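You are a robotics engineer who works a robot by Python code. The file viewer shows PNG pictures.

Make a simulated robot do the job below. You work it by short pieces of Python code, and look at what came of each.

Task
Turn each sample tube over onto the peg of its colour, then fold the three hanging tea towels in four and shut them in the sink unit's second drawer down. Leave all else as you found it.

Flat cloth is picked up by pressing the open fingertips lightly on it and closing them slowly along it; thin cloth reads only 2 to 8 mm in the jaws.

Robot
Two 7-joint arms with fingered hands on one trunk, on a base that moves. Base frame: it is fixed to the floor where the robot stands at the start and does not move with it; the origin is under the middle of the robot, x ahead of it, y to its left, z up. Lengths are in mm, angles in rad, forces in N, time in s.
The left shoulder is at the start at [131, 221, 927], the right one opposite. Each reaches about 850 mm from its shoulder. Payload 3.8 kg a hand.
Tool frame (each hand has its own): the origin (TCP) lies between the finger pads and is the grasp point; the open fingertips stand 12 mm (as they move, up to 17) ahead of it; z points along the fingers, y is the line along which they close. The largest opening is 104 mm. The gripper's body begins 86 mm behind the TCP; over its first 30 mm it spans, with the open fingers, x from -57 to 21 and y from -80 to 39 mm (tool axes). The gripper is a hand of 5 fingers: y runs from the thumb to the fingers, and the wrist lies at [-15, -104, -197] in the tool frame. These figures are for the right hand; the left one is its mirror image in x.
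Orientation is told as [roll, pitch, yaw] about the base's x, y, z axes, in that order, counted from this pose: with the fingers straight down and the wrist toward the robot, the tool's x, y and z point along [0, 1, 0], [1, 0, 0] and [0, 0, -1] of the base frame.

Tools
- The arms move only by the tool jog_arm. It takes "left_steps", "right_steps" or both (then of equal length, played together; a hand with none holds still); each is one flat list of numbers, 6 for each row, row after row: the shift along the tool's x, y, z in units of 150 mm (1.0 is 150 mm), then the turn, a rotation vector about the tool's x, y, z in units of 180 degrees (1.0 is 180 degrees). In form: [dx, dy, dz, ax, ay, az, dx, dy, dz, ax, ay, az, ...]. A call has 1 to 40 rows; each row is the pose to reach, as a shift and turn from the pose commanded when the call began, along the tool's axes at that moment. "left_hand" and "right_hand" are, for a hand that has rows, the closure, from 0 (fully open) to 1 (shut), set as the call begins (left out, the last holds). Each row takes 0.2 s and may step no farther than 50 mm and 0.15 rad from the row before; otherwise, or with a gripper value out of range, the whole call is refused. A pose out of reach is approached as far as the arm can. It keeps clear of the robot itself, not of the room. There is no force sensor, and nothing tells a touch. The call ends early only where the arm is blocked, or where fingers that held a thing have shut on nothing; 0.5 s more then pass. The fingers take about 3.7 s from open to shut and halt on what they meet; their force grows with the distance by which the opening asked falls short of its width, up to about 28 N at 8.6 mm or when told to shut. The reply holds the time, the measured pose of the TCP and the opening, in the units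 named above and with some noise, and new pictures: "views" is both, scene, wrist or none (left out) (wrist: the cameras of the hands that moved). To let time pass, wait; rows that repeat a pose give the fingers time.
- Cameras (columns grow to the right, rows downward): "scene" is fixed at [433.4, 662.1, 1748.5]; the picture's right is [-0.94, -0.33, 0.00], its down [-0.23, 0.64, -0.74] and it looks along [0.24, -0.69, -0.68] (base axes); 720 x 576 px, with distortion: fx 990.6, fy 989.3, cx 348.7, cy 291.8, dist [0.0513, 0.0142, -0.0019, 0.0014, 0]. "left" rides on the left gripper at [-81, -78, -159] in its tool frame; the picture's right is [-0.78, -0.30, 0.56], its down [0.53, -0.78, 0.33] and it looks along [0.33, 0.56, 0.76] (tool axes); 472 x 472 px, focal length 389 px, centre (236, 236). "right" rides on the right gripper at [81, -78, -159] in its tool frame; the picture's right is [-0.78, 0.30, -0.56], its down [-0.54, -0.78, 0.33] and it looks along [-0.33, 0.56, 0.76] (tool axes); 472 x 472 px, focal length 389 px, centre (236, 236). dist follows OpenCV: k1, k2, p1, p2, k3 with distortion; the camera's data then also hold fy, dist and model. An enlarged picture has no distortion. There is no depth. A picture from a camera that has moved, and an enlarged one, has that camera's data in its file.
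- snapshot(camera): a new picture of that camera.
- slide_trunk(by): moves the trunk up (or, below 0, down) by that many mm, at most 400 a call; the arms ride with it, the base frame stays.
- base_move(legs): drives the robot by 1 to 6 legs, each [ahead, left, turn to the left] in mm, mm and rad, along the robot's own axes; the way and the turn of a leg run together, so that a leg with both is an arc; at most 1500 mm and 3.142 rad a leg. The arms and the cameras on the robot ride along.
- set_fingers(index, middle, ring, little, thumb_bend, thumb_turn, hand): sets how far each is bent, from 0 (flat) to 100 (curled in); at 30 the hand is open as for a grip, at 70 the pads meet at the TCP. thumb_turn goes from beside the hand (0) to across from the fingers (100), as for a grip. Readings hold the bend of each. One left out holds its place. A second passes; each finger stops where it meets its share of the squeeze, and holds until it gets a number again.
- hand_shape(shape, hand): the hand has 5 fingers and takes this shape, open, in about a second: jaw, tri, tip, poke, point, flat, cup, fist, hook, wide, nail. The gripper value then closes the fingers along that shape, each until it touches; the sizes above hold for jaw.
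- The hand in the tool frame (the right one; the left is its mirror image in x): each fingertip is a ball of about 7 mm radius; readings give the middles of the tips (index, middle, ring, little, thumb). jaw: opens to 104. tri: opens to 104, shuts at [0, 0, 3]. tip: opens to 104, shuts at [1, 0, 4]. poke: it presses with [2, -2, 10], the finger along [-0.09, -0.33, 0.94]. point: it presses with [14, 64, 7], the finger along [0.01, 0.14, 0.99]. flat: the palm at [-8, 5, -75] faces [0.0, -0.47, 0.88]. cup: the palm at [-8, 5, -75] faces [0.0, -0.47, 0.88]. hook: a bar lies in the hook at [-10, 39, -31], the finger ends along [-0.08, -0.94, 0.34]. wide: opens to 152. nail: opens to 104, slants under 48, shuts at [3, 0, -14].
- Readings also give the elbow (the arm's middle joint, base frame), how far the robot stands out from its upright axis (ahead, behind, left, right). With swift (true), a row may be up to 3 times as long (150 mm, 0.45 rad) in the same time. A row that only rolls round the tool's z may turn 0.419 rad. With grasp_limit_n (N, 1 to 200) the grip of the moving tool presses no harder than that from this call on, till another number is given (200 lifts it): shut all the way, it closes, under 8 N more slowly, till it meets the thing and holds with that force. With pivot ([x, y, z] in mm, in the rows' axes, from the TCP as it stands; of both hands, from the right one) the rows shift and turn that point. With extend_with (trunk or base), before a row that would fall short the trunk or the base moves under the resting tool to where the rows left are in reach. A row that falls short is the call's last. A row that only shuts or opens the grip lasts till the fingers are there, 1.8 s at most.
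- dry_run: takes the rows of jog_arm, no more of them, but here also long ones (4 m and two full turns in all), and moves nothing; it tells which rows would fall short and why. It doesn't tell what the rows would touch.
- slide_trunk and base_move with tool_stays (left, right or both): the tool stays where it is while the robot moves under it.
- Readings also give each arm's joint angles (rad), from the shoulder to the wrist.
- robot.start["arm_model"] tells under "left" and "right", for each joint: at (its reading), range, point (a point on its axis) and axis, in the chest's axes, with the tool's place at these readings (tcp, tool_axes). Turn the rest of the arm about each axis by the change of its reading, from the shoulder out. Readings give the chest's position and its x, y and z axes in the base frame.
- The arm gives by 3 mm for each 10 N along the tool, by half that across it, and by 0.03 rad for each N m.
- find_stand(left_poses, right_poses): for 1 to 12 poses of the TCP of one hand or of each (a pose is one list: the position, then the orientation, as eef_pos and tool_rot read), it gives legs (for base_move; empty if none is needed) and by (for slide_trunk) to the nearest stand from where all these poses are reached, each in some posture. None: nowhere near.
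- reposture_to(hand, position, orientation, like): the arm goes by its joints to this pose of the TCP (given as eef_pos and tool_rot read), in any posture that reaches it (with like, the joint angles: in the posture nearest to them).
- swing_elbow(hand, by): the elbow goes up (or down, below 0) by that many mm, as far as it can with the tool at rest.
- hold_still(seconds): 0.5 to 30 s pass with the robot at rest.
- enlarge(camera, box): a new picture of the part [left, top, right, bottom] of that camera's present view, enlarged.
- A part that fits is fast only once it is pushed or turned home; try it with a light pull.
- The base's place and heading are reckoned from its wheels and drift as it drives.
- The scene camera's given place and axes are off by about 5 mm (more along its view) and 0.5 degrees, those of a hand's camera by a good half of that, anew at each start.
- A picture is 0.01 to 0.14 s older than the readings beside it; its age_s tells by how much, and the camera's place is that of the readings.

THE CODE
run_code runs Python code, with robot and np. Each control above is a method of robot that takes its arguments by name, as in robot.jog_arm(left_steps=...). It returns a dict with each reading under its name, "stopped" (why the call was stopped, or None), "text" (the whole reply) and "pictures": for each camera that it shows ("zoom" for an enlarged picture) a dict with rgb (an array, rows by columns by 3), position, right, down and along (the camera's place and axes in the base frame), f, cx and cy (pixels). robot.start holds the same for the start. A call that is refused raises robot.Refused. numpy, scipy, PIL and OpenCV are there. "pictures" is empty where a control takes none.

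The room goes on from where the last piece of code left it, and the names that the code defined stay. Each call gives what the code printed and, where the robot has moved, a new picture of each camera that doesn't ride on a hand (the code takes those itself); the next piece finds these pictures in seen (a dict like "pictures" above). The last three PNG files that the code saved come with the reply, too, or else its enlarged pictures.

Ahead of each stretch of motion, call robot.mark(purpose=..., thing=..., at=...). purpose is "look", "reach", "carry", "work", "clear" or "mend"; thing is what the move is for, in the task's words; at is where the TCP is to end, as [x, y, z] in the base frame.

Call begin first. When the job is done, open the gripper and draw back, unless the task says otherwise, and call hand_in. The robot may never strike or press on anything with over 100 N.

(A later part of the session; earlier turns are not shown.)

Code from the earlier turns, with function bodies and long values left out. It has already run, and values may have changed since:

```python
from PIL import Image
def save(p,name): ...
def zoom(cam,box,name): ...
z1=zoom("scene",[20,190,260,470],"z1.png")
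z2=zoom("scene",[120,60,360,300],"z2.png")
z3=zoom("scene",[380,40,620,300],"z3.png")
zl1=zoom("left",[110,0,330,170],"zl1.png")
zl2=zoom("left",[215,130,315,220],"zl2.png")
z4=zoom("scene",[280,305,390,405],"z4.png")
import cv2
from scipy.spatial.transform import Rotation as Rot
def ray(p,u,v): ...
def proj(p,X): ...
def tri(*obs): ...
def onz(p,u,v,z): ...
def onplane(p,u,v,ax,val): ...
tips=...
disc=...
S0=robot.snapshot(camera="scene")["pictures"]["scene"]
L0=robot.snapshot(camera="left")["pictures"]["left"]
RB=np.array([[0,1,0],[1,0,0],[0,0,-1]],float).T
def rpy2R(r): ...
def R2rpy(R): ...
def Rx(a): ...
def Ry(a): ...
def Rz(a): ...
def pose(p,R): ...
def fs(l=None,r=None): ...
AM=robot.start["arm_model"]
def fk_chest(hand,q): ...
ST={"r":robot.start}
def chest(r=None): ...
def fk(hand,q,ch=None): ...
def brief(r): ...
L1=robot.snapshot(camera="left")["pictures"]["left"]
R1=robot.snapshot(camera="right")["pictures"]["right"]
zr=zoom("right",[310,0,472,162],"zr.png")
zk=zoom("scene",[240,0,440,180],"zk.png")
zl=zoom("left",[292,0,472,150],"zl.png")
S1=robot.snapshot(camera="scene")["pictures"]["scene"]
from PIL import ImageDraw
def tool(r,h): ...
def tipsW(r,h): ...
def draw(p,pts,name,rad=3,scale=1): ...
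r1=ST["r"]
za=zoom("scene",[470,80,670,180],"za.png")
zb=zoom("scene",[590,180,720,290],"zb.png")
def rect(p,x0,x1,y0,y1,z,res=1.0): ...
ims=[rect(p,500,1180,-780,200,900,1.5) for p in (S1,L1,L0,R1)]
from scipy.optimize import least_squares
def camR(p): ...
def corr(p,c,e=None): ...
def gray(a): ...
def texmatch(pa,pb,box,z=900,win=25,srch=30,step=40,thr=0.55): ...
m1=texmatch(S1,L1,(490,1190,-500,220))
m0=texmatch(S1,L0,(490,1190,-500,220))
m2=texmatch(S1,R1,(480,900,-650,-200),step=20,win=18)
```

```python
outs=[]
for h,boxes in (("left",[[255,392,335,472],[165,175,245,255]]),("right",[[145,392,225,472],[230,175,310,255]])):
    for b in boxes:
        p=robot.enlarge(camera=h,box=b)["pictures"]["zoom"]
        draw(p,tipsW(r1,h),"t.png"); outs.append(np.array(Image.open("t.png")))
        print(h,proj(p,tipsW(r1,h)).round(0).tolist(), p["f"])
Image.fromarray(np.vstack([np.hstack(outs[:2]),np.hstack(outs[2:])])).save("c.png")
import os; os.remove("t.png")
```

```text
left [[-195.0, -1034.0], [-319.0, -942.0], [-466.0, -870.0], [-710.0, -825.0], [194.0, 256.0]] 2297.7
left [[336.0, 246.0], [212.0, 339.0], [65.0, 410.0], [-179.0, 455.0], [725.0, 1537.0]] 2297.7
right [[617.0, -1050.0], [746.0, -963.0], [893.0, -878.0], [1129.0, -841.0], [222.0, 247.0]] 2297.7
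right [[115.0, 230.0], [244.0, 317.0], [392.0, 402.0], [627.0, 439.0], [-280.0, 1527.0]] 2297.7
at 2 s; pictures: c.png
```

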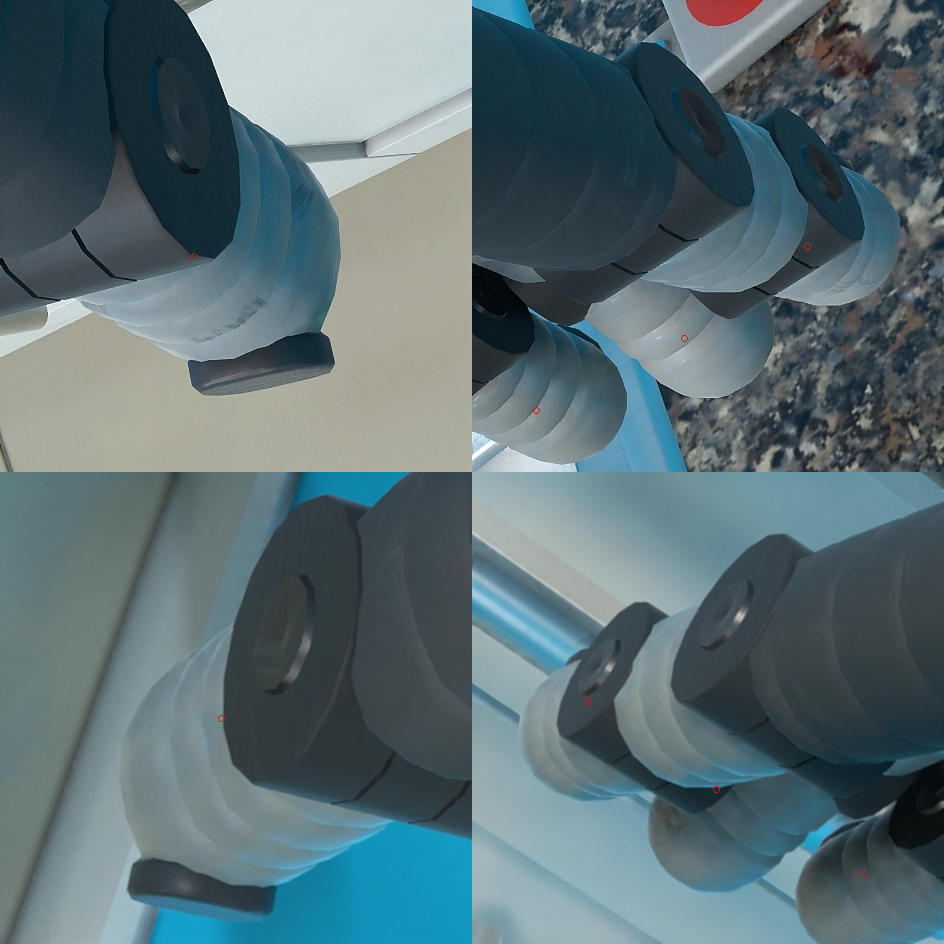

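```python
OBS=[]   # (cam, shot, pic, landmark, u, v, sigma_px)
LM={}    # name -> dict(init, ztie)
TOOLOBS=[] # (cam, pic, worldpoint by told pose, u, v, sigma_px, shot or None)
def addobs(cam,shot,p,name,u,v,sig,ztie=None,init=None):
    OBS.append((cam,shot,p,name,float(u),float(v),sig))
    if name not in LM: LM[name]={"ztie":ztie,"X":np.array(init if init is not None else onz(p,u,v,930),float)}
def addtex(m,a,b,tag,n=30):
    m=[o for o in m if o[4]>0.8]
    for i,o in enumerate(m[::max(1,len(m)//n)]):
        nm=f"{tag}_{i}"
        addobs(*a,nm,*o[0],0.6,ztie="counter",init=o[2]);addobs(*b,nm,*o[1],0.5)
addtex(m1,("scene",None,S1),("left","L1",L1),"t1");addtex(m0,("scene",None,S1),("left","L0",L0),"t0");addtex(m2,("scene",None,S1),("right","R1",R1),"t2")
for k,(a,b) in tips.items(): addobs("scene",None,z1,"tip_"+k,*a,2,ztie="tip");addobs("left","L0",zl1,"tip_"+k,*b,2)
addobs("scene",None,z1,"tip_white",413,58,2,ztie="tip");addobs("left","L1",zl,"tip_white",60,131,2)
for k,(a,b) in disc.items(): addobs("scene",None,z1,"disc_"+k,*a,1.5,ztie="disc");addobs("left","L0",zl1,"disc_"+k,*b,1.5)
addobs("scene",None,z4,"top_red",353.5,172,2,ztie="top");addobs("left","L0",zl2,"top_red",174.5,182,2)
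addobs("scene",None,z3,"top_pink",394,281,1.5,ztie="top");addobs("right","R1",zr,"top_pink",315,203,2)
for k,uv in {"white":(192.5,110),"yellow":(163,197),"green":(436,236)}.items(): addobs("scene",None,z2,"top_"+k,*uv,1.5,ztie="top")
addobs("scene",None,z2,"flask",492,251,2);addobs("left","L1",zl,"flask",217,93,2)
for h,bx,cs in (("left",[255,392,335,472],{4:(240,252)}),("left",[165,175,245,255],{0:(364,240),1:(242,336),2:(93,402)}),("right",[145,392,225,472],{4:(222,290)}),("right",[230,175,310,255],{0:(113,263),1:(242,354),2:(390,438)})):
    p=robot.enlarge(camera=h,box=bx)["pictures"]["zoom"]
    for i,uv in cs.items(): TOOLOBS.append((h,p,tipsW(r1,h)[i],*uv,8,None))
TOOLOBS.append(("scene",za,tipsW(r1,"left")[4],607,372,4,"L1"))
TOOLOBS.append(("scene",zb,tipsW(r1,"right")[4],615,443,4,"R1"))
TOOLOBS.append(("scene",zb,tipsW(r1,"right")[0],132,362,4,"R1"))
CAL={c:np.zeros(6) for c in("scene","left","right")};ZZ={"counter":900.,"tip":965.,"disc":909.,"top":970.};SH={}
def bundle(verbose=True):
    shots=sorted({o[1] for o in OBS if o[1]}|{o[6] for o in TOOLOBS if o[6]});names=list(LM);zk=list(ZZ)
    x0=np.concatenate([CAL[c] for c in CAL]+[[ZZ[k] for k in zk]]+[SH.get(s,np.zeros(6)) for s in shots]+[LM[n]["X"] for n in names])
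    o1=18;o2=o1+len(zk);o3=o2+6*len(shots)
    groups={}
    for o in OBS: groups.setdefault((o[0],o[1],id(o[2])),[]).append(o)
    G=[(k[0],k[1],g[0][2],np.array([names.index(o[3]) for o in g]),np.array([o[4:6] for o in g]),np.array([o[6] for o in g])[:,None]) for k,g in groups.items()]
    ti=[(i,zk.index(LM[n]["ztie"])) for i,n in enumerate(names) if LM[n]["ztie"]];ti=np.array(ti)
    def un(x): return {c:x[6*i:6*i+6] for i,c in enumerate(CAL)},x[o1:o2],{s:x[o2+6*i:o2+6*i+6] for i,s in enumerate(shots)},x[o3:].reshape(-1,3)
    def res(x):
        C,Z,E,X=un(x);r=[C["scene"]/[4,4,7,6,6,6],C["left"]/[2.5,2.5,3,4,4,4],C["right"]/[2.5,2.5,3,4,4,4]]
        for s in shots: r.append(E[s]/[2.5,2.5,2.5,4,4,4])
        for cam,s,p,idx,uv,sg in G: r.append(((np.atleast_2d(proj(corr(p,C[cam],E[s] if s else None),X[idx]))-uv)/sg).ravel())
        r.append((X[ti[:,0],2]-Z[ti[:,1]])/0.3)
        for cam,p,P,u,v,sg,s in TOOLOBS:
            if s: P=P+E[s][:3]
            r.append((proj(corr(p,C[cam]),P)-[u,v])/sg)
        return np.concatenate(r)
    sol=least_squares(res,x0,loss="soft_l1",f_scale=2,max_nfev=25)
    C,Z,E,X=un(sol.x)
    for c in C: CAL[c]=C[c].copy()
    for k,z in zip(zk,Z): ZZ[k]=z
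    SH.update(E)
    for n,x in zip(names,X): LM[n]["X"]=x.copy()
    if verbose:
        print("rms",np.sqrt(np.mean(sol.fun**2)));print(CAL);print(ZZ);print(SH)
        for n in names:
            if n[0]!="t" or n[1] in "io": print(n,LM[n]["X"])
import time;t=time.time();bundle();print(time.time()-t)
Image.new("RGB",(8,8)).save("a.png")
```

```text
rms 9.138730279110517
{'scene': array([-0.14,  2.36, -1.27,  2.44,  0.19,  0.65]), 'left': array([-2.04,  0.24,  2.58, -4.9 , -3.54, -3.31]), 'right': array([ 0.36, -2.58,  0.72,  1.72, -1.4 , -2.68])}
{'counter': np.float64(900.3443726367722), 'tip': np.float64(934.7734618500452), 'disc': np.float64(927.7091392191454), 'top': np.float64(935.9837261132028)}
{'L0': array([-2.83,  0.78, -4.65,  1.03,  1.2 ,  3.75]), 'L1': array([-1.68,  1.67, -5.44,  0.48,  1.74,  3.52]), 'R1': array([-2.4 ,  5.69, -8.57,  1.11,  2.03,  3.15])}
tip_red [982.65  55.32 934.15]
tip_yellow [984.39  -2.42 934.11]
tip_green [985.83 -60.23 934.08]
tip_blue [ 987.89 -118.2   934.07]
tip_pink [ 989.46 -176.36  934.08]
tip_white [ 989.94 -232.04  934.1 ]
disc_red [950.04  90.78 927.44]
disc_yellow [951.22  36.44 927.37]
disc_green [952.5  -18.45 927.35]
disc_blue [954.05 -72.66 927.36]
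disc_pink [ 955.16 -126.92  927.41]
disc_white [ 956.2  -181.73  927.46]
top_red [717.74 -92.9  936.3 ]
top_pink [ 595.61 -494.57  936.13]
top_white [1123.59 -479.46  935.85]
top_yellow [1095.87 -385.97  935.84]
top_green [ 924.95 -402.93  935.84]
flask [ 888.89 -397.47  929.49]
5.552661180496216
at 2 s; pictures: a.png
```

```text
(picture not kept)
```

```python
def reinit():
    for n in LM:
        ob=[(corr(o[2],CAL[o[0]]),o[4],o[5]) for o in OBS if o[3]==n]
        LM[n]["X"]=onz(*ob[0],ZZ[LM[n]["ztie"]]) if LM[n]["ztie"] else tri(*ob)[0]
CAL={c:np.zeros(6) for c in("scene","left","right")};ZZ={"counter":900.,"tip":965.,"disc":909.,"top":970.};SH={}
reinit()
_ls=least_squares
def least_squares(f,x0,**k):
    s=_ls(f,x0,max_nfev=15); k["max_nfev"]=30
    return _ls(f,s.x,**k)
t=time.time();bundle();print(time.time()-t)
```

```text
rms 2.158335872283552
{'scene': array([-0.6 , -1.36, -0.34,  8.51,  0.66,  5.9 ]), 'left': array([-2.65,  0.32, -0.43, -0.32, -1.55, -0.62]), 'right': array([ 0.32, -3.09,  0.12,  1.21, -0.85, -0.37])}
{'counter': np.float64(910.1379557399737), 'tip': np.float64(976.3078649958549), 'disc': np.float64(921.1693646551187), 'top': np.float64(979.7428585890304)}
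{'L0': array([-0.47, -0.51,  0.88, -0.1 , -0.78,  0.63]), 'L1': array([-0.03,  0.07,  0.38,  0.07,  0.12,  1.33]), 'R1': array([ 0.17,  0.67, -1.76,  0.4 , -1.84,  2.21])}
tip_red [961.98  72.66 976.31]
tip_yellow [963.46  17.33 976.33]
tip_green [964.86 -38.74 976.3 ]
tip_blue [966.62 -94.38 976.31]
tip_pink [ 967.95 -150.52  976.31]
tip_white [ 969.21 -205.7   976.29]
disc_red [962.25  73.41 921.17]
disc_yellow [963.68  17.81 921.17]
disc_green [964.94 -37.83 921.21]
disc_blue [966.77 -93.92 921.15]
disc_pink [ 967.99 -149.42  921.15]
disc_white [ 969.51 -205.66  921.17]
top_red [708.24 -68.39 979.62]
top_pink [ 587.82 -449.75  979.87]
top_white [1094.37 -437.66  979.74]
top_yellow [1067.74 -347.36  979.74]
top_green [ 903.84 -361.75  979.74]
flask [ 827.02 -260.93 1053.  ]
3.829674005508423
at 2 s; pictures: none, as the robot has not moved
```

```python
def resid():
    out=[]
    for o in OBS:
        e=(proj(corr(o[2],CAL[o[0]],SH[o[1]] if o[1] else None),LM[o[3]]["X"])-o[4:6])/o[6]
        out.append(np.linalg.norm(e))
    return np.array(out)
e=resid()
bad={o[3] for o,x in zip(OBS,e) if x>3}
print([(o[3],o[0],round(x,1)) for o,x in zip(OBS,e) if x>2])
for cam,p,P,u,v,sg,s in TOOLOBS: print(cam,(proj(corr(p,CAL[cam]),P+(SH[s][:3] if s else 0))-[u,v])/sg)
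bad={b for b in bad if b[1] in "012"}
OBS=[o for o in OBS if o[3] not in bad]
for b in bad: LM.pop(b)
bundle()
def C(cam,p): return corr(p,CAL[cam])
ZC=ZZ["counter"];ZT=ZZ["top"]
print("blue",onz(corr(zr,CAL["right"],SH["R1"]),322,385,ZC))
print("thermos",onz(C("scene",z3),268,487,ZC),[onz(C("scene",z3),298,102,z) for z in (1160,1170,1180)])
print("kettle",onz(C("scene",zk),301,415,ZC+20),[onz(C("scene",zk),290,28,z) for z in (1110,1120,1130)],onz(C("scene",zk),104,32,1125),onz(C("scene",zk),580,70,1115))
for n,(u,v) in {"front edge":(575,92),"fe2":(520,300),"fe3":(440,574),"back corner":(222,38),"back":(0,295),"sink corner":(335,555),"sink b":(0,465)}.items(): print(n,onz(C("scene",S0),u,v,ZC))
```

```text
[('t2_9', 'scene', np.float64(50.9))]
left [-0.74 -0.46]
left [0.33 0.26]
left [ 0.04 -0.16]
left [0.26 0.48]
right [-0.49  0.65]
right [0.13 0.17]
right [ 0.14 -0.4 ]
right [ 0.1  -0.29]
scene [ 0.45 -0.16]
scene [-0.27  0.06]
scene [-0.9  -0.69]
rms 0.1736577174429949
{'scene': array([-0.62, -1.42,  0.48,  8.58,  0.79,  5.75]), 'left': array([-2.63,  0.3 , -0.39, -0.47, -1.61, -0.62]), 'right': array([ 0.06, -2.73, -0.2 ,  2.78,  0.08, -0.12])}
{'counter': np.float64(910.4167023263764), 'tip': np.float64(976.5111726840561), 'disc': np.float64(921.4306908638869), 'top': np.float64(979.8775395329467)}
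{'L0': array([-0.37, -0.59,  0.88, -0.09, -0.79,  0.68]), 'L1': array([ 0.12, -0.01,  0.32,  0.07,  0.2 ,  1.37]), 'R1': array([-0.11,  0.92, -1.62,  1.29, -1.15,  1.58])}
tip_red [961.6   72.5  976.52]
tip_yellow [963.08  17.22 976.53]
tip_green [964.48 -38.82 976.5 ]
tip_blue [966.24 -94.4  976.51]
tip_pink [ 967.58 -150.49  976.51]
tip_white [ 968.84 -205.64  976.5 ]
disc_red [961.85  73.24 921.43]
disc_yellow [963.29  17.7  921.43]
disc_green [964.55 -37.9  921.47]
disc_blue [966.38 -93.95 921.41]
disc_pink [ 967.6  -149.39  921.41]
disc_white [ 969.12 -205.59  921.44]
top_red [708.13 -68.49 979.77]
top_pink [ 587.77 -449.68  979.99]
top_white [1093.95 -437.5   979.88]
top_yellow [1067.34 -347.26  979.88]
top_green [ 903.59 -361.68  979.88]
flask [ 826.81 -260.85 1053.14]
blue [ 677.95 -550.35  910.42]
thermos [ 626.8  -319.24  910.42] [array([ 631.72, -329.7 , 1160.  ]), array([ 628.37, -312.88, 1170.  ]), array([ 625.03, -296.07, 1180.  ])]
kettle [ 891.4  -521.63  930.42] [array([ 901.43, -546.36, 1110.  ]), array([ 894.13, -527.47, 1120.  ]), array([ 886.82, -508.58, 1130.  ])] [ 963.54 -489.38 1125.  ] [ 768.93 -540.15 1115.  ]
front edge [ 554.45 -782.6   910.42]
fe2 [ 534.35 -267.35  910.42]
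fe3 [526.69 139.38 910.42]
back corner [1168.24 -765.71  910.42]
back [1152.34  -64.89  910.42]
sink corner [628.55 152.67 910.42]
sink b [999.3  163.8  910.42]
at 2 s; pictures: none, as the robot has not moved
```

```python
TUBE={k:LM["top_"+k]["X"][:2].copy() for k in("red","pink","white","yellow","green")};TUBE["blue"]=np.array([678,-550.])
PEG={k:(LM["tip_"+k]["X"][:2]+LM["disc_"+k]["X"][:2])/2 for k in("red","yellow","green","blue","pink","white")}
def skew(a): return np.array([[0,-a[2],a[1]],[a[2],0,-a[0]],[-a[1],a[0],0]])
_AM={}
for h in AM:
    m=AM[h];ax=np.array(m["axis"]);ax/=np.linalg.norm(ax,axis=1)[:,None]
    T=np.array(m["tool_axes"]).T;U,_,Vt=np.linalg.svd(T)
    _AM[h]=(ax,np.array(m["point"]),np.array(m["at"]),np.array(m["tcp"]),U@Vt,[skew(a) for a in ax],[skew(a)@skew(a) for a in ax],np.array(m["range"]))
I3=np.eye(3)
def fk_chest(h,q):
    ax,pt,at,tcp,T,K,K2,_=_AM[h];R=I3;t=np.zeros(3);pts=np.zeros((7,3));axs=np.zeros((7,3))
    for i in range(7):
        pts[i]=R@pt[i]+t;axs[i]=R@ax[i];d=q[i]-at[i]
        Ri=I3+np.sin(d)*K[i]+(1-np.cos(d))*K2[i]
        t=t+R@(pt[i]-Ri@pt[i]);R=R@Ri
    return R@tcp+t,R@T,pts,axs
for e in (0.035,0.2,0.35,0.5,0.7,1,1.5,2,2.5):
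    p,R,pts,_=fk_chest("right",[0,0,0,e,0,0,0]);print(e,np.linalg.norm(pts[5]-pts[1]).round(1),(pts[3]-pts[1]).round(0),(pts[5]-pts[1]).round(0))
print(R.T@(pts[5]-p),R.T@(pts[6]-p))
def chest_at(x,y,hd,by):
    pit=np.radians(max(0,25.45-(25.45-10.54)*by/150))
    Cc=Rz(hd)@Ry(pit);w=Rz(hd)@np.array([-30,0,672.5+by])+[x,y,0]
    return w+300*Cc[:,2],Cc
print(chest_at(-2.2,1.7,0,150),chest())
```

```text
0.035 621.0 [  30.    0. -292.] [  12.   -0. -621.]
0.2 622.8 [  30.    0. -292.] [  66.    0. -619.]
0.35 620.9 [  30.    0. -292.] [ 114.    0. -610.]
0.5 615.5 [  30.    0. -292.] [ 161.    0. -594.]
0.7 602.9 [  30.    0. -292.] [ 218.    0. -562.]
1 572.8 [  30.    0. -292.] [ 290.    0. -494.]
1.5 494.6 [  30.    0. -292.] [ 355.    0. -345.]
2 386.0 [  30.    0. -292.] [ 340.    0. -182.]
2.5 254.0 [  30.    0. -292.] [250.   0. -47.]
[ -14.96 -104.44 -197.24] [ -14.97  -71.4  -153.36]
(array([  22.68,    1.7 , 1117.44]), array([[ 0.98,  0.  ,  0.18],
       [ 0.  ,  1.  ,  0.  ],
       [-0.18,  0.  ,  0.98]])) (array([  24. ,   -0.2, 1117.8]), array([[ 0.98, -0.  ,  0.18],
       [ 0.  ,  1.  , -0.  ],
       [-0.18,  0.  ,  0.98]]))
at 2 s; pictures: none, as the robot has not moved
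```

```python
def ik(h,p,R,ch,q0,elbow=None,iters=60,we=0.3):
    c,Cc=ch;pc=Cc.T@(np.array(p,float)-c);Rc=Cc.T@R;q=np.array(q0,float);rg=_AM[h][7]
    ec=None if elbow is None else Cc.T@(np.array(elbow,float)-c)
    for it in range(iters):
        P,Rr,pts,axs=fk_chest(h,q)
        e=np.concatenate([(pc-P)/300,Rot.from_matrix(Rc@Rr.T).as_rotvec()])
        J=np.vstack([np.cross(axs,P-pts).T/300,axs.T])
        Jp=J.T@np.linalg.inv(J@J.T+1e-4*np.eye(6));dq=Jp@e
        if ec is not None and it<iters-8:
            Je=np.cross(axs,pts[3]-pts).T/300;Je[:,3:]=0
            n=np.linalg.svd(J)[2][-1];g=Je@n
            dq=dq+n*np.clip(we*g@(ec-pts[3])/300/(g@g+0.02),-.15,.15)
        m=np.abs(dq).max()
        if m>0.4:dq*=0.4/m
        q=np.clip(q+dq,rg[:,0]+0.03,rg[:,1]-0.03)
        if m<1e-4 and np.linalg.norm(e)<1e-4:break
    P,Rr,pts,axs=fk_chest(h,q)
    return q,np.linalg.norm(pc-P)+300*np.linalg.norm(Rot.from_matrix(Rc@Rr.T).as_rotvec())
def handspheres(h,gap=60):
    g=gap/2+7;s=[(-15,-104,-197,42),(-15,-71,-153,40),(81,-78,-159,33),(45,-75,-155,25)]
    for x in(-38,-17,3): s+=[(x,-40,-115,22),(x,-15,-95,22),(x,15,-70,20)]
    for x,dz in((8,0),(-11,0),(-29,-3),(-47,-20)): s+=[(x,30+g*.3,-48+dz*.3,11),(x,16+g*.78,-22+dz*.6,10),(x,g,5+dz,8)]
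    s+=[(0,-52,-85,20),(0,-35-g*.42,-52,14),(0,-17-g*.73,-22,11),(0,-g,5,8)]
    s=np.array(s,float)
    if h=="left": s[:,0]*=-1
    return s
# obstacles: vertical cylinders (x,y,r,ztop)
CYL={"thermos":(627,-319,43,1170),"kettle":(891.5,-521.6,80,1130),"kbase":(891.5,-521.6,92,940),"kknob":(891.5,-521.6,20,1165),"kswitch":(838,-452,20,965),"khandle":(775,-540,16,1130),"kh2":(800,-536,16,1130),"kspout":(960,-491,16,1130),
     "flask":(826.8,-260.9,20,1055),"flask2":(826.8,-260.9,33,985),"flask3":(826.8,-260.9,45,940)}
def clear_pts(S,extra=None,skip=()):
    best=(1e9,"")
    cy=dict(CYL);cy.update(extra or {})
    for n,(x,y,r,zt) in cy.items():
        if n in skip: continue
        dr=np.hypot(S[:,0]-x,S[:,1]-y)-r;dz=S[:,2]-zt
        d=np.where((dr>0)&(dz>0),np.hypot(dr,dz),np.maximum(dr,dz))-S[:,3]
        if d.min()<best[0]:best=(d.min(),n+str(int(d.argmin())))
    dx=(530-0.03*S[:,1])-S[:,0];dz=S[:,2]-910.4
    for n,d in (("counter",np.where((dx>0)&(dz>0),np.hypot(dx,dz),np.maximum(dx,dz))),("back",1150-0.02*S[:,1]-S[:,0]),("rwall",S[:,1]+765)):
        if n in skip: continue
        d=d-S[:,3]
        if d.min()<best[0]:best=(d.min(),n+str(int(d.argmin())))
    return round(float(best[0])),best[1]
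def armspheres(h,q,ch):
    p,R,pts,_=fk(h,q,ch);s=[]
    for t in np.linspace(0,1,7): s.append([*(pts[1]*(1-t)+pts[3]*t),52])
    for t in np.linspace(0,1,8)[1:]: s.append([*(pts[3]*(1-t)+pts[5]*t),42])
    return np.array(s)
def handW(h,p,R,gap=60):
    s=handspheres(h,gap);return np.column_stack([s[:,:3]@R.T+p,s[:,3]])
def tubesCyl(but=None): return {"t_"+k:(*v,15,980) for k,v in TUBE.items() if k!=but}
for k in TUBE:
    print(k,[(int(y),clear_pts(handW("right",np.array([*TUBE[k],968]),Rz(np.radians(y))@RB),tubesCyl(k),("counter",))) for y in range(-75,91,15)])
```

```text
red [(-75, (135, 'flask314')), (-60, (135, 'flask314')), (-45, (131, 'flask320')), (-30, (124, 'flask223')), (-15, (119, 'flask223')), (0, (121, 'flask324')), (15, (125, 'thermos0')), (30, (101, 'thermos0')), (45, (82, 'thermos0')), (60, (74, 'thermos0')), (75, (77, 'thermos0')), (90, (90, 'thermos0'))]
pink [(-75, (-37, 'thermos2')), (-60, (-52, 'thermos2')), (-45, (-35, 'thermos2')), (-30, (-6, 'thermos2')), (-15, (23, 'thermos2')), (0, (49, 't_blue23')), (15, (54, 't_blue23')), (30, (48, 'thermos14')), (45, (41, 'thermos14')), (60, (38, 'thermos14')), (75, (39, 'thermos17')), (90, (33, 'thermos23'))]
white [(-75, (-28, 'back2')), (-60, (-2, 'back2')), (-45, (18, 'back14')), (-30, (12, 'back14')), (-15, (9, 'back14')), (0, (6, 'kspout0')), (15, (0, 'back23')), (30, (-7, 'back23')), (45, (-10, 'back23')), (60, (-13, 'kspout2')), (75, (-13, 'kspout2')), (90, (5, 'back5'))]
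yellow [(-75, (-3, 'back2')), (-60, (23, 'back2')), (-45, (19, 't_white20')), (-30, (13, 't_white24')), (-15, (13, 't_white24')), (0, (22, 't_white24')), (15, (25, 'back23')), (30, (18, 'back23')), (45, (15, 'back23')), (60, (16, 'back23')), (75, (22, 'back23')), (90, (22, 'kspout2'))]
green [(-75, (17, 'kettle23')), (-60, (8, 'kettle23')), (-45, (6, 'kettle23')), (-30, (11, 'kettle22')), (-15, (20, 'kettle22')), (0, (20, 'kettle5')), (15, (12, 'kettle4')), (30, (-1, 'kettle1')), (45, (-17, 'kettle1')), (60, (-28, 'kettle1')), (75, (-32, 'kettle1')), (90, (-27, 'kettle1'))]
blue [(-75, (46, 'khandle2')), (-60, (54, 'khandle12')), (-45, (44, 'khandle13')), (-30, (34, 'khandle14')), (-15, (27, 'khandle14')), (0, (26, 'khandle14')), (15, (26, 'khandle17')), (30, (19, 'khandle23')), (45, (8, 'khandle23')), (60, (8, 'khandle23')), (75, (18, 'khandle22')), (90, (23, 'khandle6'))]
at 2 s; pictures: none, as the robot has not moved
```

```python
def shoulder(h,ch): return ch[0]+ch[1]@np.array([39.6,221 if h=="left" else -221,0])
def wrist(h,p,R): return np.array(p)+R@np.array([15 if h=="left" else -15,-104.4,-197.2])
def elbow_at(S,W,sw,h):
    d=np.linalg.norm(W-S);u=(W-S)/d;a=(293.5**2-329.3**2+d*d)/(2*d);r=np.sqrt(max(293.5**2-a*a,0))
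    dn=np.array([0,0,-1.]);dn=dn-u*(dn@u);dn/=np.linalg.norm(dn);out=np.cross(dn,u)*(1 if h=="right" else -1)
    return S+u*a+r*(np.cos(sw)*dn+np.sin(sw)*out)
def armS(S,E,W): return np.array([[*(S*(1-t)+E*t),52] for t in np.linspace(0,1,7)]+[[*(E*(1-t)+W*t),42] for t in np.linspace(0,1,8)[1:-1]])
def best_pick(k,st,h="right",tilts=(0,10),z=968,xy=None):
    ch=chest_at(*st);S=shoulder(h,ch);res=[]
    for y in range(-60,61,10):
        for tl in tilts:
            R=Rz(np.radians(y))@Ry(-np.radians(tl))@RB;p=np.array([*(TUBE[k] if xy is None else xy),z]);W=wrist(h,p,R);L=np.linalg.norm(W-S)
            if L>612: continue
            hc=clear_pts(handW(h,p,R),tubesCyl(k),("counter",))
            ac=[clear_pts(armS(S,elbow_at(S,W,np.radians(s),h),W),tubesCyl(k))[0] for s in(0,45,90,135)]
            res.append((min(hc[0],ac[2]/2)-tl*.3,y,tl,round(L),hc,ac))
    return max(res,key=lambda a:a[0])[1:] if res else None
print(elbow_at(np.zeros(3),np.array([400,0,0.]),np.pi/2,"right"))
for by in (270,330,390):
  for hd in (45,60):
    for y in (-100,-175,-250):
        st=(225,y,np.radians(hd),by);print(by,hd,y,shoulder("right",chest_at(*st)).round(0),[best_pick(k,st) for k in("white","yellow")])
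```

```text
[ 172.13 -237.73   -0.  ]
270 45 -100 [ 388. -249. 1242.] [(-20, 10, 601, (14, 'back14'), [-79, -45, -11, 10]), (0, 10, 563, (22, 't_white24'), [-71, -20, 13, 40])]
270 45 -175 [ 388. -324. 1242.] [(-30, 10, 591, (16, 'back14'), [-60, -6, 8, 24]), (0, 0, 581, (22, 't_white24'), [-68, -5, 30, 48])]
270 45 -250 [ 388. -399. 1242.] [(-40, 10, 601, (19, 'back14'), [-27, 15, 16, 32]), (-10, 0, 582, (15, 't_white24'), [-37, 26, 31, 55])]
270 60 -100 [ 421. -202. 1242.] [(-10, 10, 589, (-6, 'kettle0'), [-61, -58, -15, -3]), (0, 10, 543, (22, 't_white24'), [-44, -37, 0, 43])]
270 60 -175 [ 421. -277. 1242.] [(-20, 0, 591, (10, 'back14'), [-84, -31, 8, 23]), (-10, 10, 522, (17, 't_white24'), [-77, -6, 27, 57])]
270 60 -250 [ 421. -352. 1242.] [(-50, 0, 599, (18, 'back2'), [-53, -12, 20, 43]), (-30, 10, 533, (17, 't_white24'), [-85, 10, 41, 69])]
330 45 -100 [ 388. -249. 1302.] [None, (0, 10, 576, (22, 't_white24'), [-65, -30, 29, 42])]
330 45 -175 [ 388. -324. 1302.] [(-30, 10, 604, (16, 'back14'), [-62, -9, 19, 27]), (0, 0, 592, (22, 't_white24'), [-72, -6, 39, 51])]
330 45 -250 [ 388. -399. 1302.] [(-30, 10, 601, (16, 'back14'), [-21, 5, 9, 22]), (-40, 10, 600, (23, 't_white24'), [-70, -11, 37, 70])]
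330 60 -100 [ 421. -202. 1302.] [(-30, 10, 597, (16, 'back14'), [-46, -54, 8, 34]), (-10, 0, 576, (15, 't_white24'), [-34, -65, 20, 72])]
330 60 -175 [ 421. -277. 1302.] [(-40, 0, 608, (16, 'back14'), [-41, -16, 28, 51]), (0, 0, 565, (22, 't_white24'), [-78, -25, 38, 53])]
330 60 -250 [ 421. -352. 1302.] [(-50, 0, 610, (18, 'back2'), [-24, 3, 42, 55]), (-50, 0, 589, (20, 't_white20'), [-59, -21, 41, 85])]
390 45 -100 [ 388. -249. 1362.] [None, (0, 10, 595, (22, 't_white24'), [-47, -22, 39, 45])]
390 45 -175 [ 388. -324. 1362.] [None, (0, 0, 609, (22, 't_white24'), [-14, 10, 48, 54])]
390 45 -250 [ 388. -399. 1362.] [(-10, 10, 610, (-6, 'kettle0'), [-14, -15, -10, -3]), (0, 0, 609, (22, 't_white24'), [-8, 37, 44, 50])]
390 60 -100 [ 421. -202. 1362.] [None, (0, 0, 598, (22, 't_white24'), [-30, -10, 48, 61])]
390 60 -175 [ 421. -277. 1362.] [(-40, 10, 605, (19, 'back14'), [-31, -9, 45, 52]), (0, 0, 583, (22, 't_white24'), [-55, -13, 47, 56])]
390 60 -250 [ 421. -352. 1362.] [(-40, 10, 599, (19, 'back14'), [-40, 16, 33, 47]), (-50, 10, 597, (27, 't_white21'), [-44, -13, 54, 100])]
at 2 s; pictures: none, as the robot has not moved
```

```python
def Rgrasp(h,yaw,th=0,tl=0):
    # yaw: direction of tool y; th: roll about the closing line (index side up), tl: pitch of the fingers forward
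    s=1 if h=="right" else -1
    return Rz(np.radians(yaw))@Rx(s*np.radians(th))@Ry(-np.radians(tl))@RB
def best_pick(k,st,h="right",tilts=((0,0),),z=968,xy=None,sws=(30,60,90)):
    ch=chest_at(*st);S=shoulder(h,ch);res=[]
    for y in range(-90,91,10):
        for th,tl in tilts:
            R=Rgrasp(h,y,th,tl);p=np.array([*(TUBE[k] if xy is None else xy),z]);W=wrist(h,p,R);L=np.linalg.norm(W-S)
            if L>612: continue
            hc=clear_pts(handW(h,p,R),tubesCyl(k),("counter",))
            ac=[clear_pts(armS(S,elbow_at(S,W,np.radians(s),h),W),tubesCyl(k))[0] for s in sws]
            res.append((min(hc[0],ac[1]),y,th,tl,round(L),hc,ac))
    return max(res,key=lambda a:a[0]) if res else None
for h,hds,ys in(("left",(-45,-60,-75),(-100,-175,-250,-325)),("right",(30,45,60),(50,-25,-100,-175,-250))):
  for tilts in (((0,0),(0,10)),((25,0),(25,10)),((45,0),),((-25,0),(-25,10))):
    out=[]
    for by in (150,270,330,390):
      for hd in hds:
        for y in ys:
            st=(225,y,np.radians(hd),by);b=best_pick("white",st,h,tilts)
            if b: out.append((b,(y,hd,by)))
    out.sort(key=lambda a:-a[0][0]);print(h,tilts)
    for o in out[:3]: print("   ",o)
```

```text
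left ((0, 0), (0, 10))
    ((9, 0, 0, 0, 590, (9, 'back23'), [-13, 11, 21]), (-250, -60, 150))
    ((9, 0, 0, 0, 590, (9, 'back23'), [-5, 10, 30]), (-175, -75, 150))
    ((9, 0, 0, 0, 607, (9, 'back23'), [-13, 17, 32]), (-250, -75, 330))
left ((25, 0), (25, 10))
    ((13, 20, 25, 0, 599, (13, 'back14'), [22, 46, 52]), (-250, -60, 270))
    ((13, 20, 25, 0, 574, (13, 'back14'), [-8, 23, 40]), (-325, -60, 270))
    ((13, 20, 25, 0, 590, (13, 'back14'), [26, 46, 56]), (-175, -75, 270))
left ((45, 0),)
    ((6, 0, 45, 0, 606, (6, 't_yellow5'), [-2, 13, 25]), (-175, -45, 150))
    ((6, 0, 45, 0, 583, (6, 't_yellow5'), [-13, 7, 25]), (-250, -45, 150))
    ((6, 0, 45, 0, 593, (6, 't_yellow5'), [1, 24, 38]), (-100, -60, 150))
left ((-25, 0), (-25, 10))
    ((21, -90, -25, 0, 604, (21, 'back24'), [7, 26, 41]), (-250, -75, 270))
    ((18, -90, -25, 10, 611, (18, 't_yellow26'), [6, 27, 44]), (-100, -75, 150))
    ((18, -80, -25, 10, 606, (18, 'back24'), [-1, 18, 31]), (-325, -60, 270))
right ((0, 0), (0, 10))
    ((19, -40, 0, 10, 599, (19, 'back14'), [-5, 29, 33]), (-250, 60, 390))
    ((17, -50, 0, 10, 608, (23, 'back14'), [-3, 17, 18]), (-250, 30, 150))
    ((17, -50, 0, 0, 610, (18, 'back2'), [-10, 17, 42]), (-250, 60, 330))
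right ((25, 0), (25, 10))
    ((24, -80, 25, 0, 602, (24, 't_yellow27'), [-9, 33, 38]), (-250, 60, 390))
    ((23, -60, 25, 10, 612, (26, 't_yellow27'), [8, 23, 23]), (-250, 45, 390))
    ((22, -70, 25, 10, 592, (22, 't_yellow27'), [6, 23, 20]), (-250, 45, 270))
right ((45, 0),)
    ((22, -80, 45, 0, 560, (24, 't_yellow27'), [-4, 22, 15]), (-175, 45, 270))
    ((22, -90, 45, 0, 578, (22, 't_yellow27'), [15, 29, 20]), (-250, 45, 270))
    ((22, -90, 45, 0, 543, (22, 't_yellow27'), [1, 26, 14]), (-250, 60, 270))
right ((-25, 0), (-25, 10))
    ((11, -10, -25, 10, 593, (11, 'back14'), [10, 13, 14]), (-250, 45, 270))
    ((11, -10, -25, 10, 607, (11, 'back14'), [2, 25, 26]), (-250, 45, 330))
    ((11, -10, -25, 10, 574, (11, 'back14'), [-9, 16, 19]), (-250, 60, 330))
at 2 s; pictures: none, as the robot has not moved
```

```python
def place_ok(st,z=1047):
    ch=chest_at(*st);S=shoulder("left",ch);out=[]
    for k,xy in PEG.items():
        yaw=np.degrees(np.arctan2(xy[1]-S[1],xy[0]-S[0]))+8
        out.append(round(np.linalg.norm(wrist("left",[*xy,z],Rgrasp("left",yaw))-S)))
    return out
out=[]
for by in (150,210,270,330):
  for hd in (0,-5,-10,-15,-20):
    for y in (-200,-240,-280,-320):
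        st=(225,y,np.radians(hd),by);pl=place_ok(st)
        if max(pl)>614: continue
        b=best_pick("green",st,"right",((0,0),(0,8),(20,0),(20,8)),sws=(45,75,105))
        if b: out.append((b,(y,hd,by),max(pl)))
out.sort(key=lambda a:-a[0][0])
for o in out[:14]: print(o)
```

```text
((22, -10, 0, 0, 532, (22, 'kettle6'), [38, 55, 62]), (-280, 0, 150), 605)
((22, -10, 0, 0, 544, (22, 'kettle6'), [51, 50, 59]), (-320, 0, 150), 604)
((22, -10, 0, 0, 536, (22, 'kettle6'), [21, 48, 47]), (-200, -5, 150), 606)
((22, -10, 0, 0, 542, (22, 'kettle6'), [30, 54, 53]), (-240, -5, 150), 595)
((22, -10, 0, 0, 552, (22, 'kettle6'), [41, 58, 57]), (-280, -5, 150), 586)
((22, -10, 0, 0, 564, (22, 'kettle6'), [51, 60, 59]), (-320, -5, 150), 588)
((22, -10, 0, 0, 556, (22, 'kettle6'), [26, 40, 39]), (-200, -10, 150), 587)
((22, -10, 0, 0, 562, (22, 'kettle6'), [33, 47, 46]), (-240, -10, 150), 576)
((22, -10, 0, 0, 572, (22, 'kettle6'), [39, 51, 50]), (-280, -10, 150), 567)
((22, -10, 0, 0, 583, (22, 'kettle6'), [43, 53, 52]), (-320, -10, 150), 573)
((22, -10, 0, 0, 576, (22, 'kettle6'), [18, 30, 29]), (-200, -15, 150), 568)
((22, -10, 0, 0, 582, (22, 'kettle6'), [25, 36, 35]), (-240, -15, 150), 557)
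((22, -10, 0, 0, 591, (22, 'kettle6'), [29, 40, 39]), (-280, -15, 150), 548)
((22, -10, 0, 0, 603, (22, 'kettle6'), [32, 40, 40]), (-320, -15, 150), 559)
at 2 s; pictures: none, as the robot has not moved
```

```python
for by in (210,240,270,300):
  out=[]
  for hd in (0,-5,-10,-15,-20):
    for y in (-160,-200,-240,-280):
        st=(225,y,np.radians(hd),by);pl=place_ok(st)
        if max(pl)>616: continue
        b=best_pick("green",st,"right",((0,0),(0,8),(20,0),(20,8)),sws=(45,75,105))
        if b: out.append((b,(y,hd,by),max(pl)))
  out.sort(key=lambda a:-a[0][5][0]-a[0][6][1])
  for o in out[:5]: print(o)
print(fs(r=[pose([1094,-437,968],Rgrasp("right",-30))]), fs(l=[pose([*PEG[k],1047],Rgrasp("left",0)) for k in("red","white")]))
print(fs(l=[pose([*PEG[k],1047],Rgrasp("left",0)) for k in("red","white")],r=[pose([*TUBE["green"],968],Rgrasp("right",-10))]))
for x in (990,1010,1030,1050): print(x,fs(l=[pose([x,0,1047],Rgrasp("left",0))],r=[pose([x,-440,1047],Rgrasp("right",0))]))
```

```text
((22, -10, 0, 0, 578, (22, 'kettle6'), [33, 46, 47]), (-280, -5, 210), 604)
((22, -10, 0, 0, 569, (22, 'kettle6'), [27, 41, 42]), (-240, -5, 210), 613)
((21, 0, 0, 8, 587, (21, 'kettle5'), [31, 38, 38]), (-280, -15, 210), 566)
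((21, 0, 0, 8, 580, (21, 'kettle5'), [27, 35, 35]), (-240, -15, 210), 575)
((22, -10, 0, 0, 597, (22, 'kettle6'), [24, 33, 34]), (-280, -10, 210), 585)
((21, 0, 0, 8, 578, (21, 'kettle5'), [27, 35, 36]), (-240, -10, 240), 607)
((21, 0, 0, 8, 603, (21, 'kettle5'), [24, 29, 30]), (-280, -15, 240), 578)
((21, 0, 0, 8, 597, (21, 'kettle5'), [19, 27, 27]), (-240, -15, 240), 587)
((16, 10, 0, 8, 596, (16, 'kettle5'), [18, 28, 29]), (-160, -15, 240), 612)
((21, -10, 0, 8, 590, (22, 'kettle6'), [14, 21, 22]), (-280, -10, 240), 598)
((21, 0, 0, 8, 597, (21, 'kettle5'), [26, 33, 34]), (-280, -10, 270), 605)
((21, 0, 0, 8, 590, (21, 'kettle5'), [22, 30, 31]), (-240, -10, 270), 614)
((16, 10, 0, 8, 608, (16, 'kettle5'), [20, 28, 29]), (-200, -15, 270), 606)
((19, 0, 0, 8, 608, (21, 'kettle5'), [12, 19, 20]), (-240, -15, 270), 595)
((0, -20, 20, 8, 598, (0, 'kettle22'), [26, 33, 33]), (-280, -15, 270), 586)
((21, 0, 0, 8, 602, (21, 'kettle5'), [24, 31, 32]), (-280, -10, 300), 606)
((21, 0, 0, 8, 596, (21, 'kettle5'), [20, 28, 29]), (-240, -10, 300), 615)
((9, 0, 0, 8, 610, (21, 'kettle5'), [1, 9, 11]), (-200, -15, 300), 606)
((0, -20, 20, 8, 604, (0, 'kettle22'), [24, 30, 30]), (-280, -15, 300), 586)
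((0, -20, 20, 8, 598, (0, 'kettle22'), [20, 26, 27]), (-240, -15, 300), 595)
{'legs': [[225.0, -300.0, 0.0], [0.0, 0.0, 1.047]], 'by': 0.0} {'legs': [[225.0, -75.0, 0.0], [0.0, 0.0, -1.047]], 'by': 0.0}
{'legs': [[225.0, -150.0, 0.0], [0.0, 0.0, -0.262]], 'by': 0.0}
990 {'legs': None, 'by': None}
1010 {'legs': None, 'by': None}
1030 {'legs': None, 'by': None}
1050 {'legs': None, 'by': None}
at 2 s; pictures: scene
```

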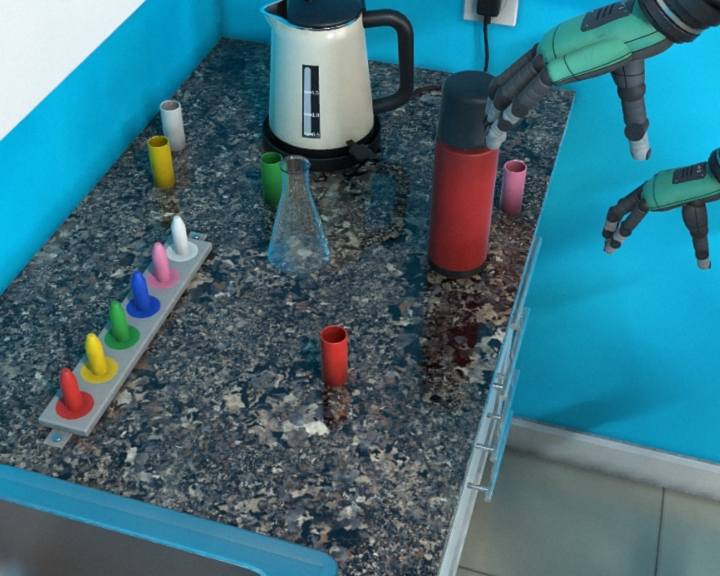

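```python
def slerp(Ra,Rb,t): return Ra@Rot.from_rotvec(t*Rot.from_matrix(Ra.T@Rb).as_rotvec()).as_matrix()
def lerp(a,b,t): return (a[0]*(1-t)+b[0]*t,slerp(a[1],b[1],t))
def ang(Ra,Rb): return float(np.linalg.norm(Rot.from_matrix(Ra.T@Rb).as_rotvec()))
def dense(vias,rnd=0.4):
    V=[(np.array(v[0],float),v[1]) for v in vias];out=[V[0]];cur=V[0]
    for i in range(1,len(V)):
        if i<len(V)-1:
            f=vias[i][2] if len(vias[i])>2 else None
            la=max(np.linalg.norm(V[i][0]-V[i-1][0]),1e-6);lb=max(np.linalg.norm(V[i+1][0]-V[i][0]),1e-6)
            fa,fb=(rnd,rnd) if f is None else (min(.5,f/la),min(.5,f/lb))
            A=lerp(V[i],V[i-1],fa);B=lerp(V[i],V[i+1],fb)
            out+=[lerp(cur,A,t) for t in np.linspace(0,1,16)[1:]]
            out+=[lerp(lerp(A,V[i],t),lerp(V[i],B,t),t) for t in np.linspace(0,1,16)[1:]];cur=B
        else: out+=[lerp(cur,V[i],t) for t in np.linspace(0,1,16)[1:]]
    return out
def arclen(D,v,w): return np.concatenate([[0],np.cumsum([max(np.linalg.norm(b[0]-a[0])/v,ang(a[1],b[1])/w,1e-9) for a,b in zip(D,D[1:])])])
def sample(D,s,n):
    wts=np.ones(n)
    if n>=3: wts[0]=wts[-1]=.45
    if n>=6: wts[1]=wts[-2]=.85
    t=np.cumsum(wts)/wts.sum()*s[-1];out=[]
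    for x in t:
        i=min(np.searchsorted(s,x,side="right")-1,len(D)-2);out.append(lerp(D[i],D[i+1],min(1,(x-s[i])/(s[i+1]-s[i]))))
    return out
CMD={h:tool(ST["r"],h) for h in("left","right")}
def sync(hs=("left","right")):
    for h in hs: CMD[h]=tool(ST["r"],h)
def plan(left=None,right=None,v=42,w=0.135,n=None,start=None):
    start=start or CMD;P={}
    for h,vi in(("left",left),("right",right)):
        if vi is not None:
            D=dense([start[h]]+list(vi));P[h]=(D,arclen(D,v,w))
    L=max(s[-1] for _,s in P.values());N=int(np.ceil(L+(1.4 if L>3.5 else 1.1 if L>1.3 else 0)));N=max(N,n or 1,1)
    return {h:sample(D,s,N) for h,(D,s) in P.items()}
def torows(h,path,start=None):
    p0,R0=(start or CMD)[h];o=[]
    for p,R in path: o+=list(R0.T@(p-p0)/150)+list(Rot.from_matrix(R0.T@R).as_rotvec()/np.pi)
    return [float(x) for x in o]
def simulate(P,ch=None,q0=None,extra=None,skip=(),gap=60,show=True):
    ch=ch or chest();res={}
    for h,path in P.items():
        q=np.array((q0 or {}).get(h,ST["r"][h+"_joint angles"]));hc=(1e9,"");ac=(1e9,"");me=0;jm=9;rg=_AM[h][7]
        for i,(p,R) in enumerate(path):
            q,e=ik(h,p,R,ch,q);me=max(me,e);jm=min(jm,(q-rg[:,0]).min(),(rg[:,1]-q).min())
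            hc=min(hc,(*clear_pts(handW(h,p,R,gap),extra,skip),i));ac=min(ac,(*clear_pts(armspheres(h,q,ch),extra,skip),i))
        res[h]=q
        if show: print(h,len(path),"rows; hand",hc,"arm",ac,"err",round(me,1),"jm",round(jm,2),"q",q,"elbow",fk(h,q,ch)[2][3].round(0))
    return res
def dry(P):
    o=robot.dry_run(**{h+"_steps":torows(h,p) for h,p in P.items()})
    print("DRY:"," | ".join(l for l in o["text"].split("\n") if "fingertips" not in l));return o
def short(r,hs=("left","right")):
    ST["r"]=r
    print("t",r["time"],"stopped",r["stopped"],"chest",r["chest position"],"base",r["robot x, y, heading"])
    for h in hs: print("  ",h,r[h+"_eef_pos"],r[h+"_tool_rot"],"gap",r[h+"_finger_gap"],"elb",r[h+"_elbow"],"q",r[h+"_joint angles"])
def run(P,gaps=None,quiet=False,**kw):
    N=len(next(iter(P.values())));r=None
    for i in range(0,N,40):
        k={h+"_steps":torows(h,p[i:i+40]) for h,p in P.items()}
        for h,g in (gaps or {}).items(): k[h+"_hand"]=float(np.clip(1-g/104,0,1))
        r=robot.jog_arm(**k,**kw);ST["r"]=r
        for h,p in P.items():
            CMD[h]=p[min(i+40,N)-1];m=tool(r,h)
            if r["stopped"] or np.linalg.norm(m[0]-CMD[h][0])>6 or ang(m[1],CMD[h][1])>0.04:
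                print("OFF",h,(m[0]-CMD[h][0]).round(1),round(ang(m[1],CMD[h][1]),3))
                if r["stopped"]: CMD[h]=m
        if r["stopped"]: print(r["text"][-500:]);break
    if not quiet: short(r,list(P))
    return r
def go(left=None,right=None,gaps=None,v=42,w=0.135,n=None,**kw): return run(plan(left,right,v,w,n),gaps,**kw)
# hand-over frame in the chest's axes
def HO(ch=None,sep=46,off=(430,0,140)):
    c,Cc=ch or chest();m=c+Cc@np.array(off,float)
    Rr=Cc@Rx(np.pi/2)@RB;Rl=Cc@Rx(-np.pi/2)@RB
    return {"right":(m-Rr[:,2]*sep/2,Rr),"left":(m-Rl[:,2]*sep/2,Rl)}
H=HO();print(H)
Lwait=(H["left"][0]-H["left"][1][:,2]*110,H["left"][1])
Rr=Rgrasp("right",10)
P=plan(left=[Lwait],right=[([400,-330,1050],RB),([560,-100,1075],Rr),([*TUBE["red"],1050],Rr)])
qq=simulate(P,extra=tubesCyl());dry(P)
def handgap(P,gap=60):
    return min((round(float((np.linalg.norm(a[:,None,:3]-b[None,:,:3],axis=2)-a[:,3][:,None]-b[:,3][None]).min())),i) for i,(a,b) in enumerate((handW("left",*l,gap),handW("right",*r,gap)) for l,r in zip(P["left"],P["right"])))
print(handgap(P,100))
st={h:P[h][-1] for h in P}
P2=plan(right=[([*TUBE["red"],1070],Rr),(H["right"][0]-H["right"][1][:,2]*20,H["right"][1])],start=st);simulate(P2,q0=qq)
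```

```text
{'right': (array([ 472.35,  -23.2 , 1176.78]), array([[ 0.18,  0.98, -0.  ],
       [-0.  ,  0.  ,  1.  ],
       [ 0.98, -0.18,  0.  ]])), 'left': (array([ 472.35,   22.8 , 1176.79]), array([[-0.18,  0.98,  0.  ],
       [ 0.  ,  0.  , -1.  ],
       [-0.98, -0.18, -0.  ]]))}
left 15 rows; hand (203, 'counter22', 14) arm (269, 'counter13', 14) err 0.0 jm 0.24 q [ 1.42  1.54 -1.    2.22 -0.75  0.39 -2.1 ] elbow [ 101.  512. 1114.]
right 15 rows; hand (60, 't_red15', 13) arm (44, 'thermos12', 14) err 209.7 jm 0.03 q [-1.12  2.54  1.54  1.11  1.4  -1.2   0.61] elbow [ 311. -363. 1177.]
DRY: every row is in reach
(78, 11)
right 14 rows; hand (99, 'thermos1', 6) arm (53, 'thermos12', 0) err 208.6 jm 0.03 q [-1.11  1.83  1.51  2.29  1.53 -0.23  1.95] elbow [ 163. -496. 1138.]
at 2 s; pictures: scene
```

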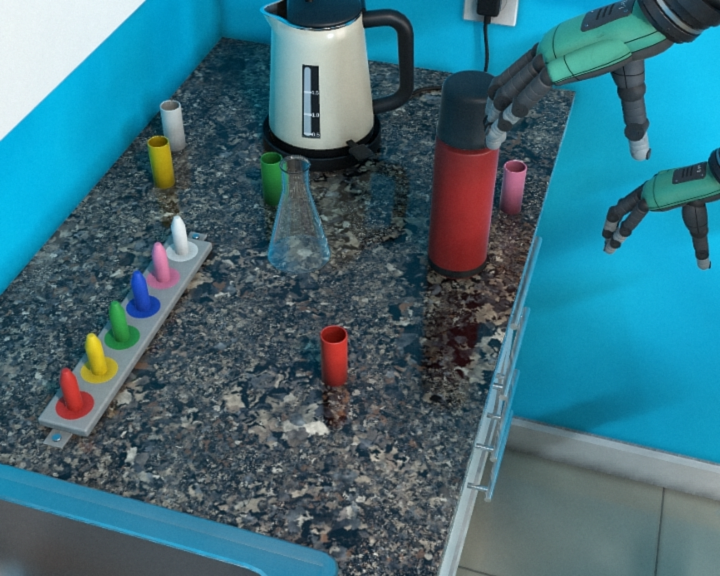

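```python
robot.mark(purpose="reach",thing="red sample tube",at=[708,-68,968])
r=robot.hand_shape(shape="tri",hand="right");r=robot.hand_shape(shape="tri",hand="left");ST["r"]=r
print(r["right_fingertips"],r["right_bend"])
P=plan(left=[Lwait],right=[([410,-330,1040],RB),([570,-100,1075],Rr),([*TUBE["red"],1045],Rr)])
r=run(P,gaps={"right":62,"left":62},grasp_limit_n=10)
print(r["right_fingertips"],r["right_bend"])
def snap(c):
    r=robot.snapshot(camera=c);ST["r"]=r;p=r["pictures"][c];save(p,c+".png");return p
R2=snap("right");L2=snap("left")
```

```text
[[9.1, 58.3, 2.9], [-9.3, 58.7, 3.8], [-25.1, -7.5, -54.3], [-36.0, -8.2, -62.0], [0.2, -60.6, 1.7]] [31.0, 30.0, 95.0, 96.0, 30.0, 97.0]
t 8.2 stopped None chest [22.7, 0.2, 1119.0] base [-2.3, 1.7, -0.001]
   left [469.7, 133.2, 1178.0] [-1.576, 0.183, 0.003] gap 61.8 elb [97.0, 512.0, 1116.0] q [1.4, 1.546, -0.986, 2.229, -0.745, 0.377, -2.1]
   right [707.2, -68.9, 1046.0] [-0.011, -0.002, 0.174] gap 62.4 elb [352.9, -258.0, 1104.0] q [1.662, 0.204, -0.897, 0.998, 0.812, -1.466, 0.412]
[[9.0, 38.3, 3.9], [-8.6, 38.0, 4.9], [-25.1, -7.4, -56.0], [-36.1, -8.0, -61.2], [0.0, -38.3, 3.0]] [46.0, 46.0, 95.0, 96.0, 46.0, 99.0]
at 8 s; pictures: scene, right.png, left.png
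```

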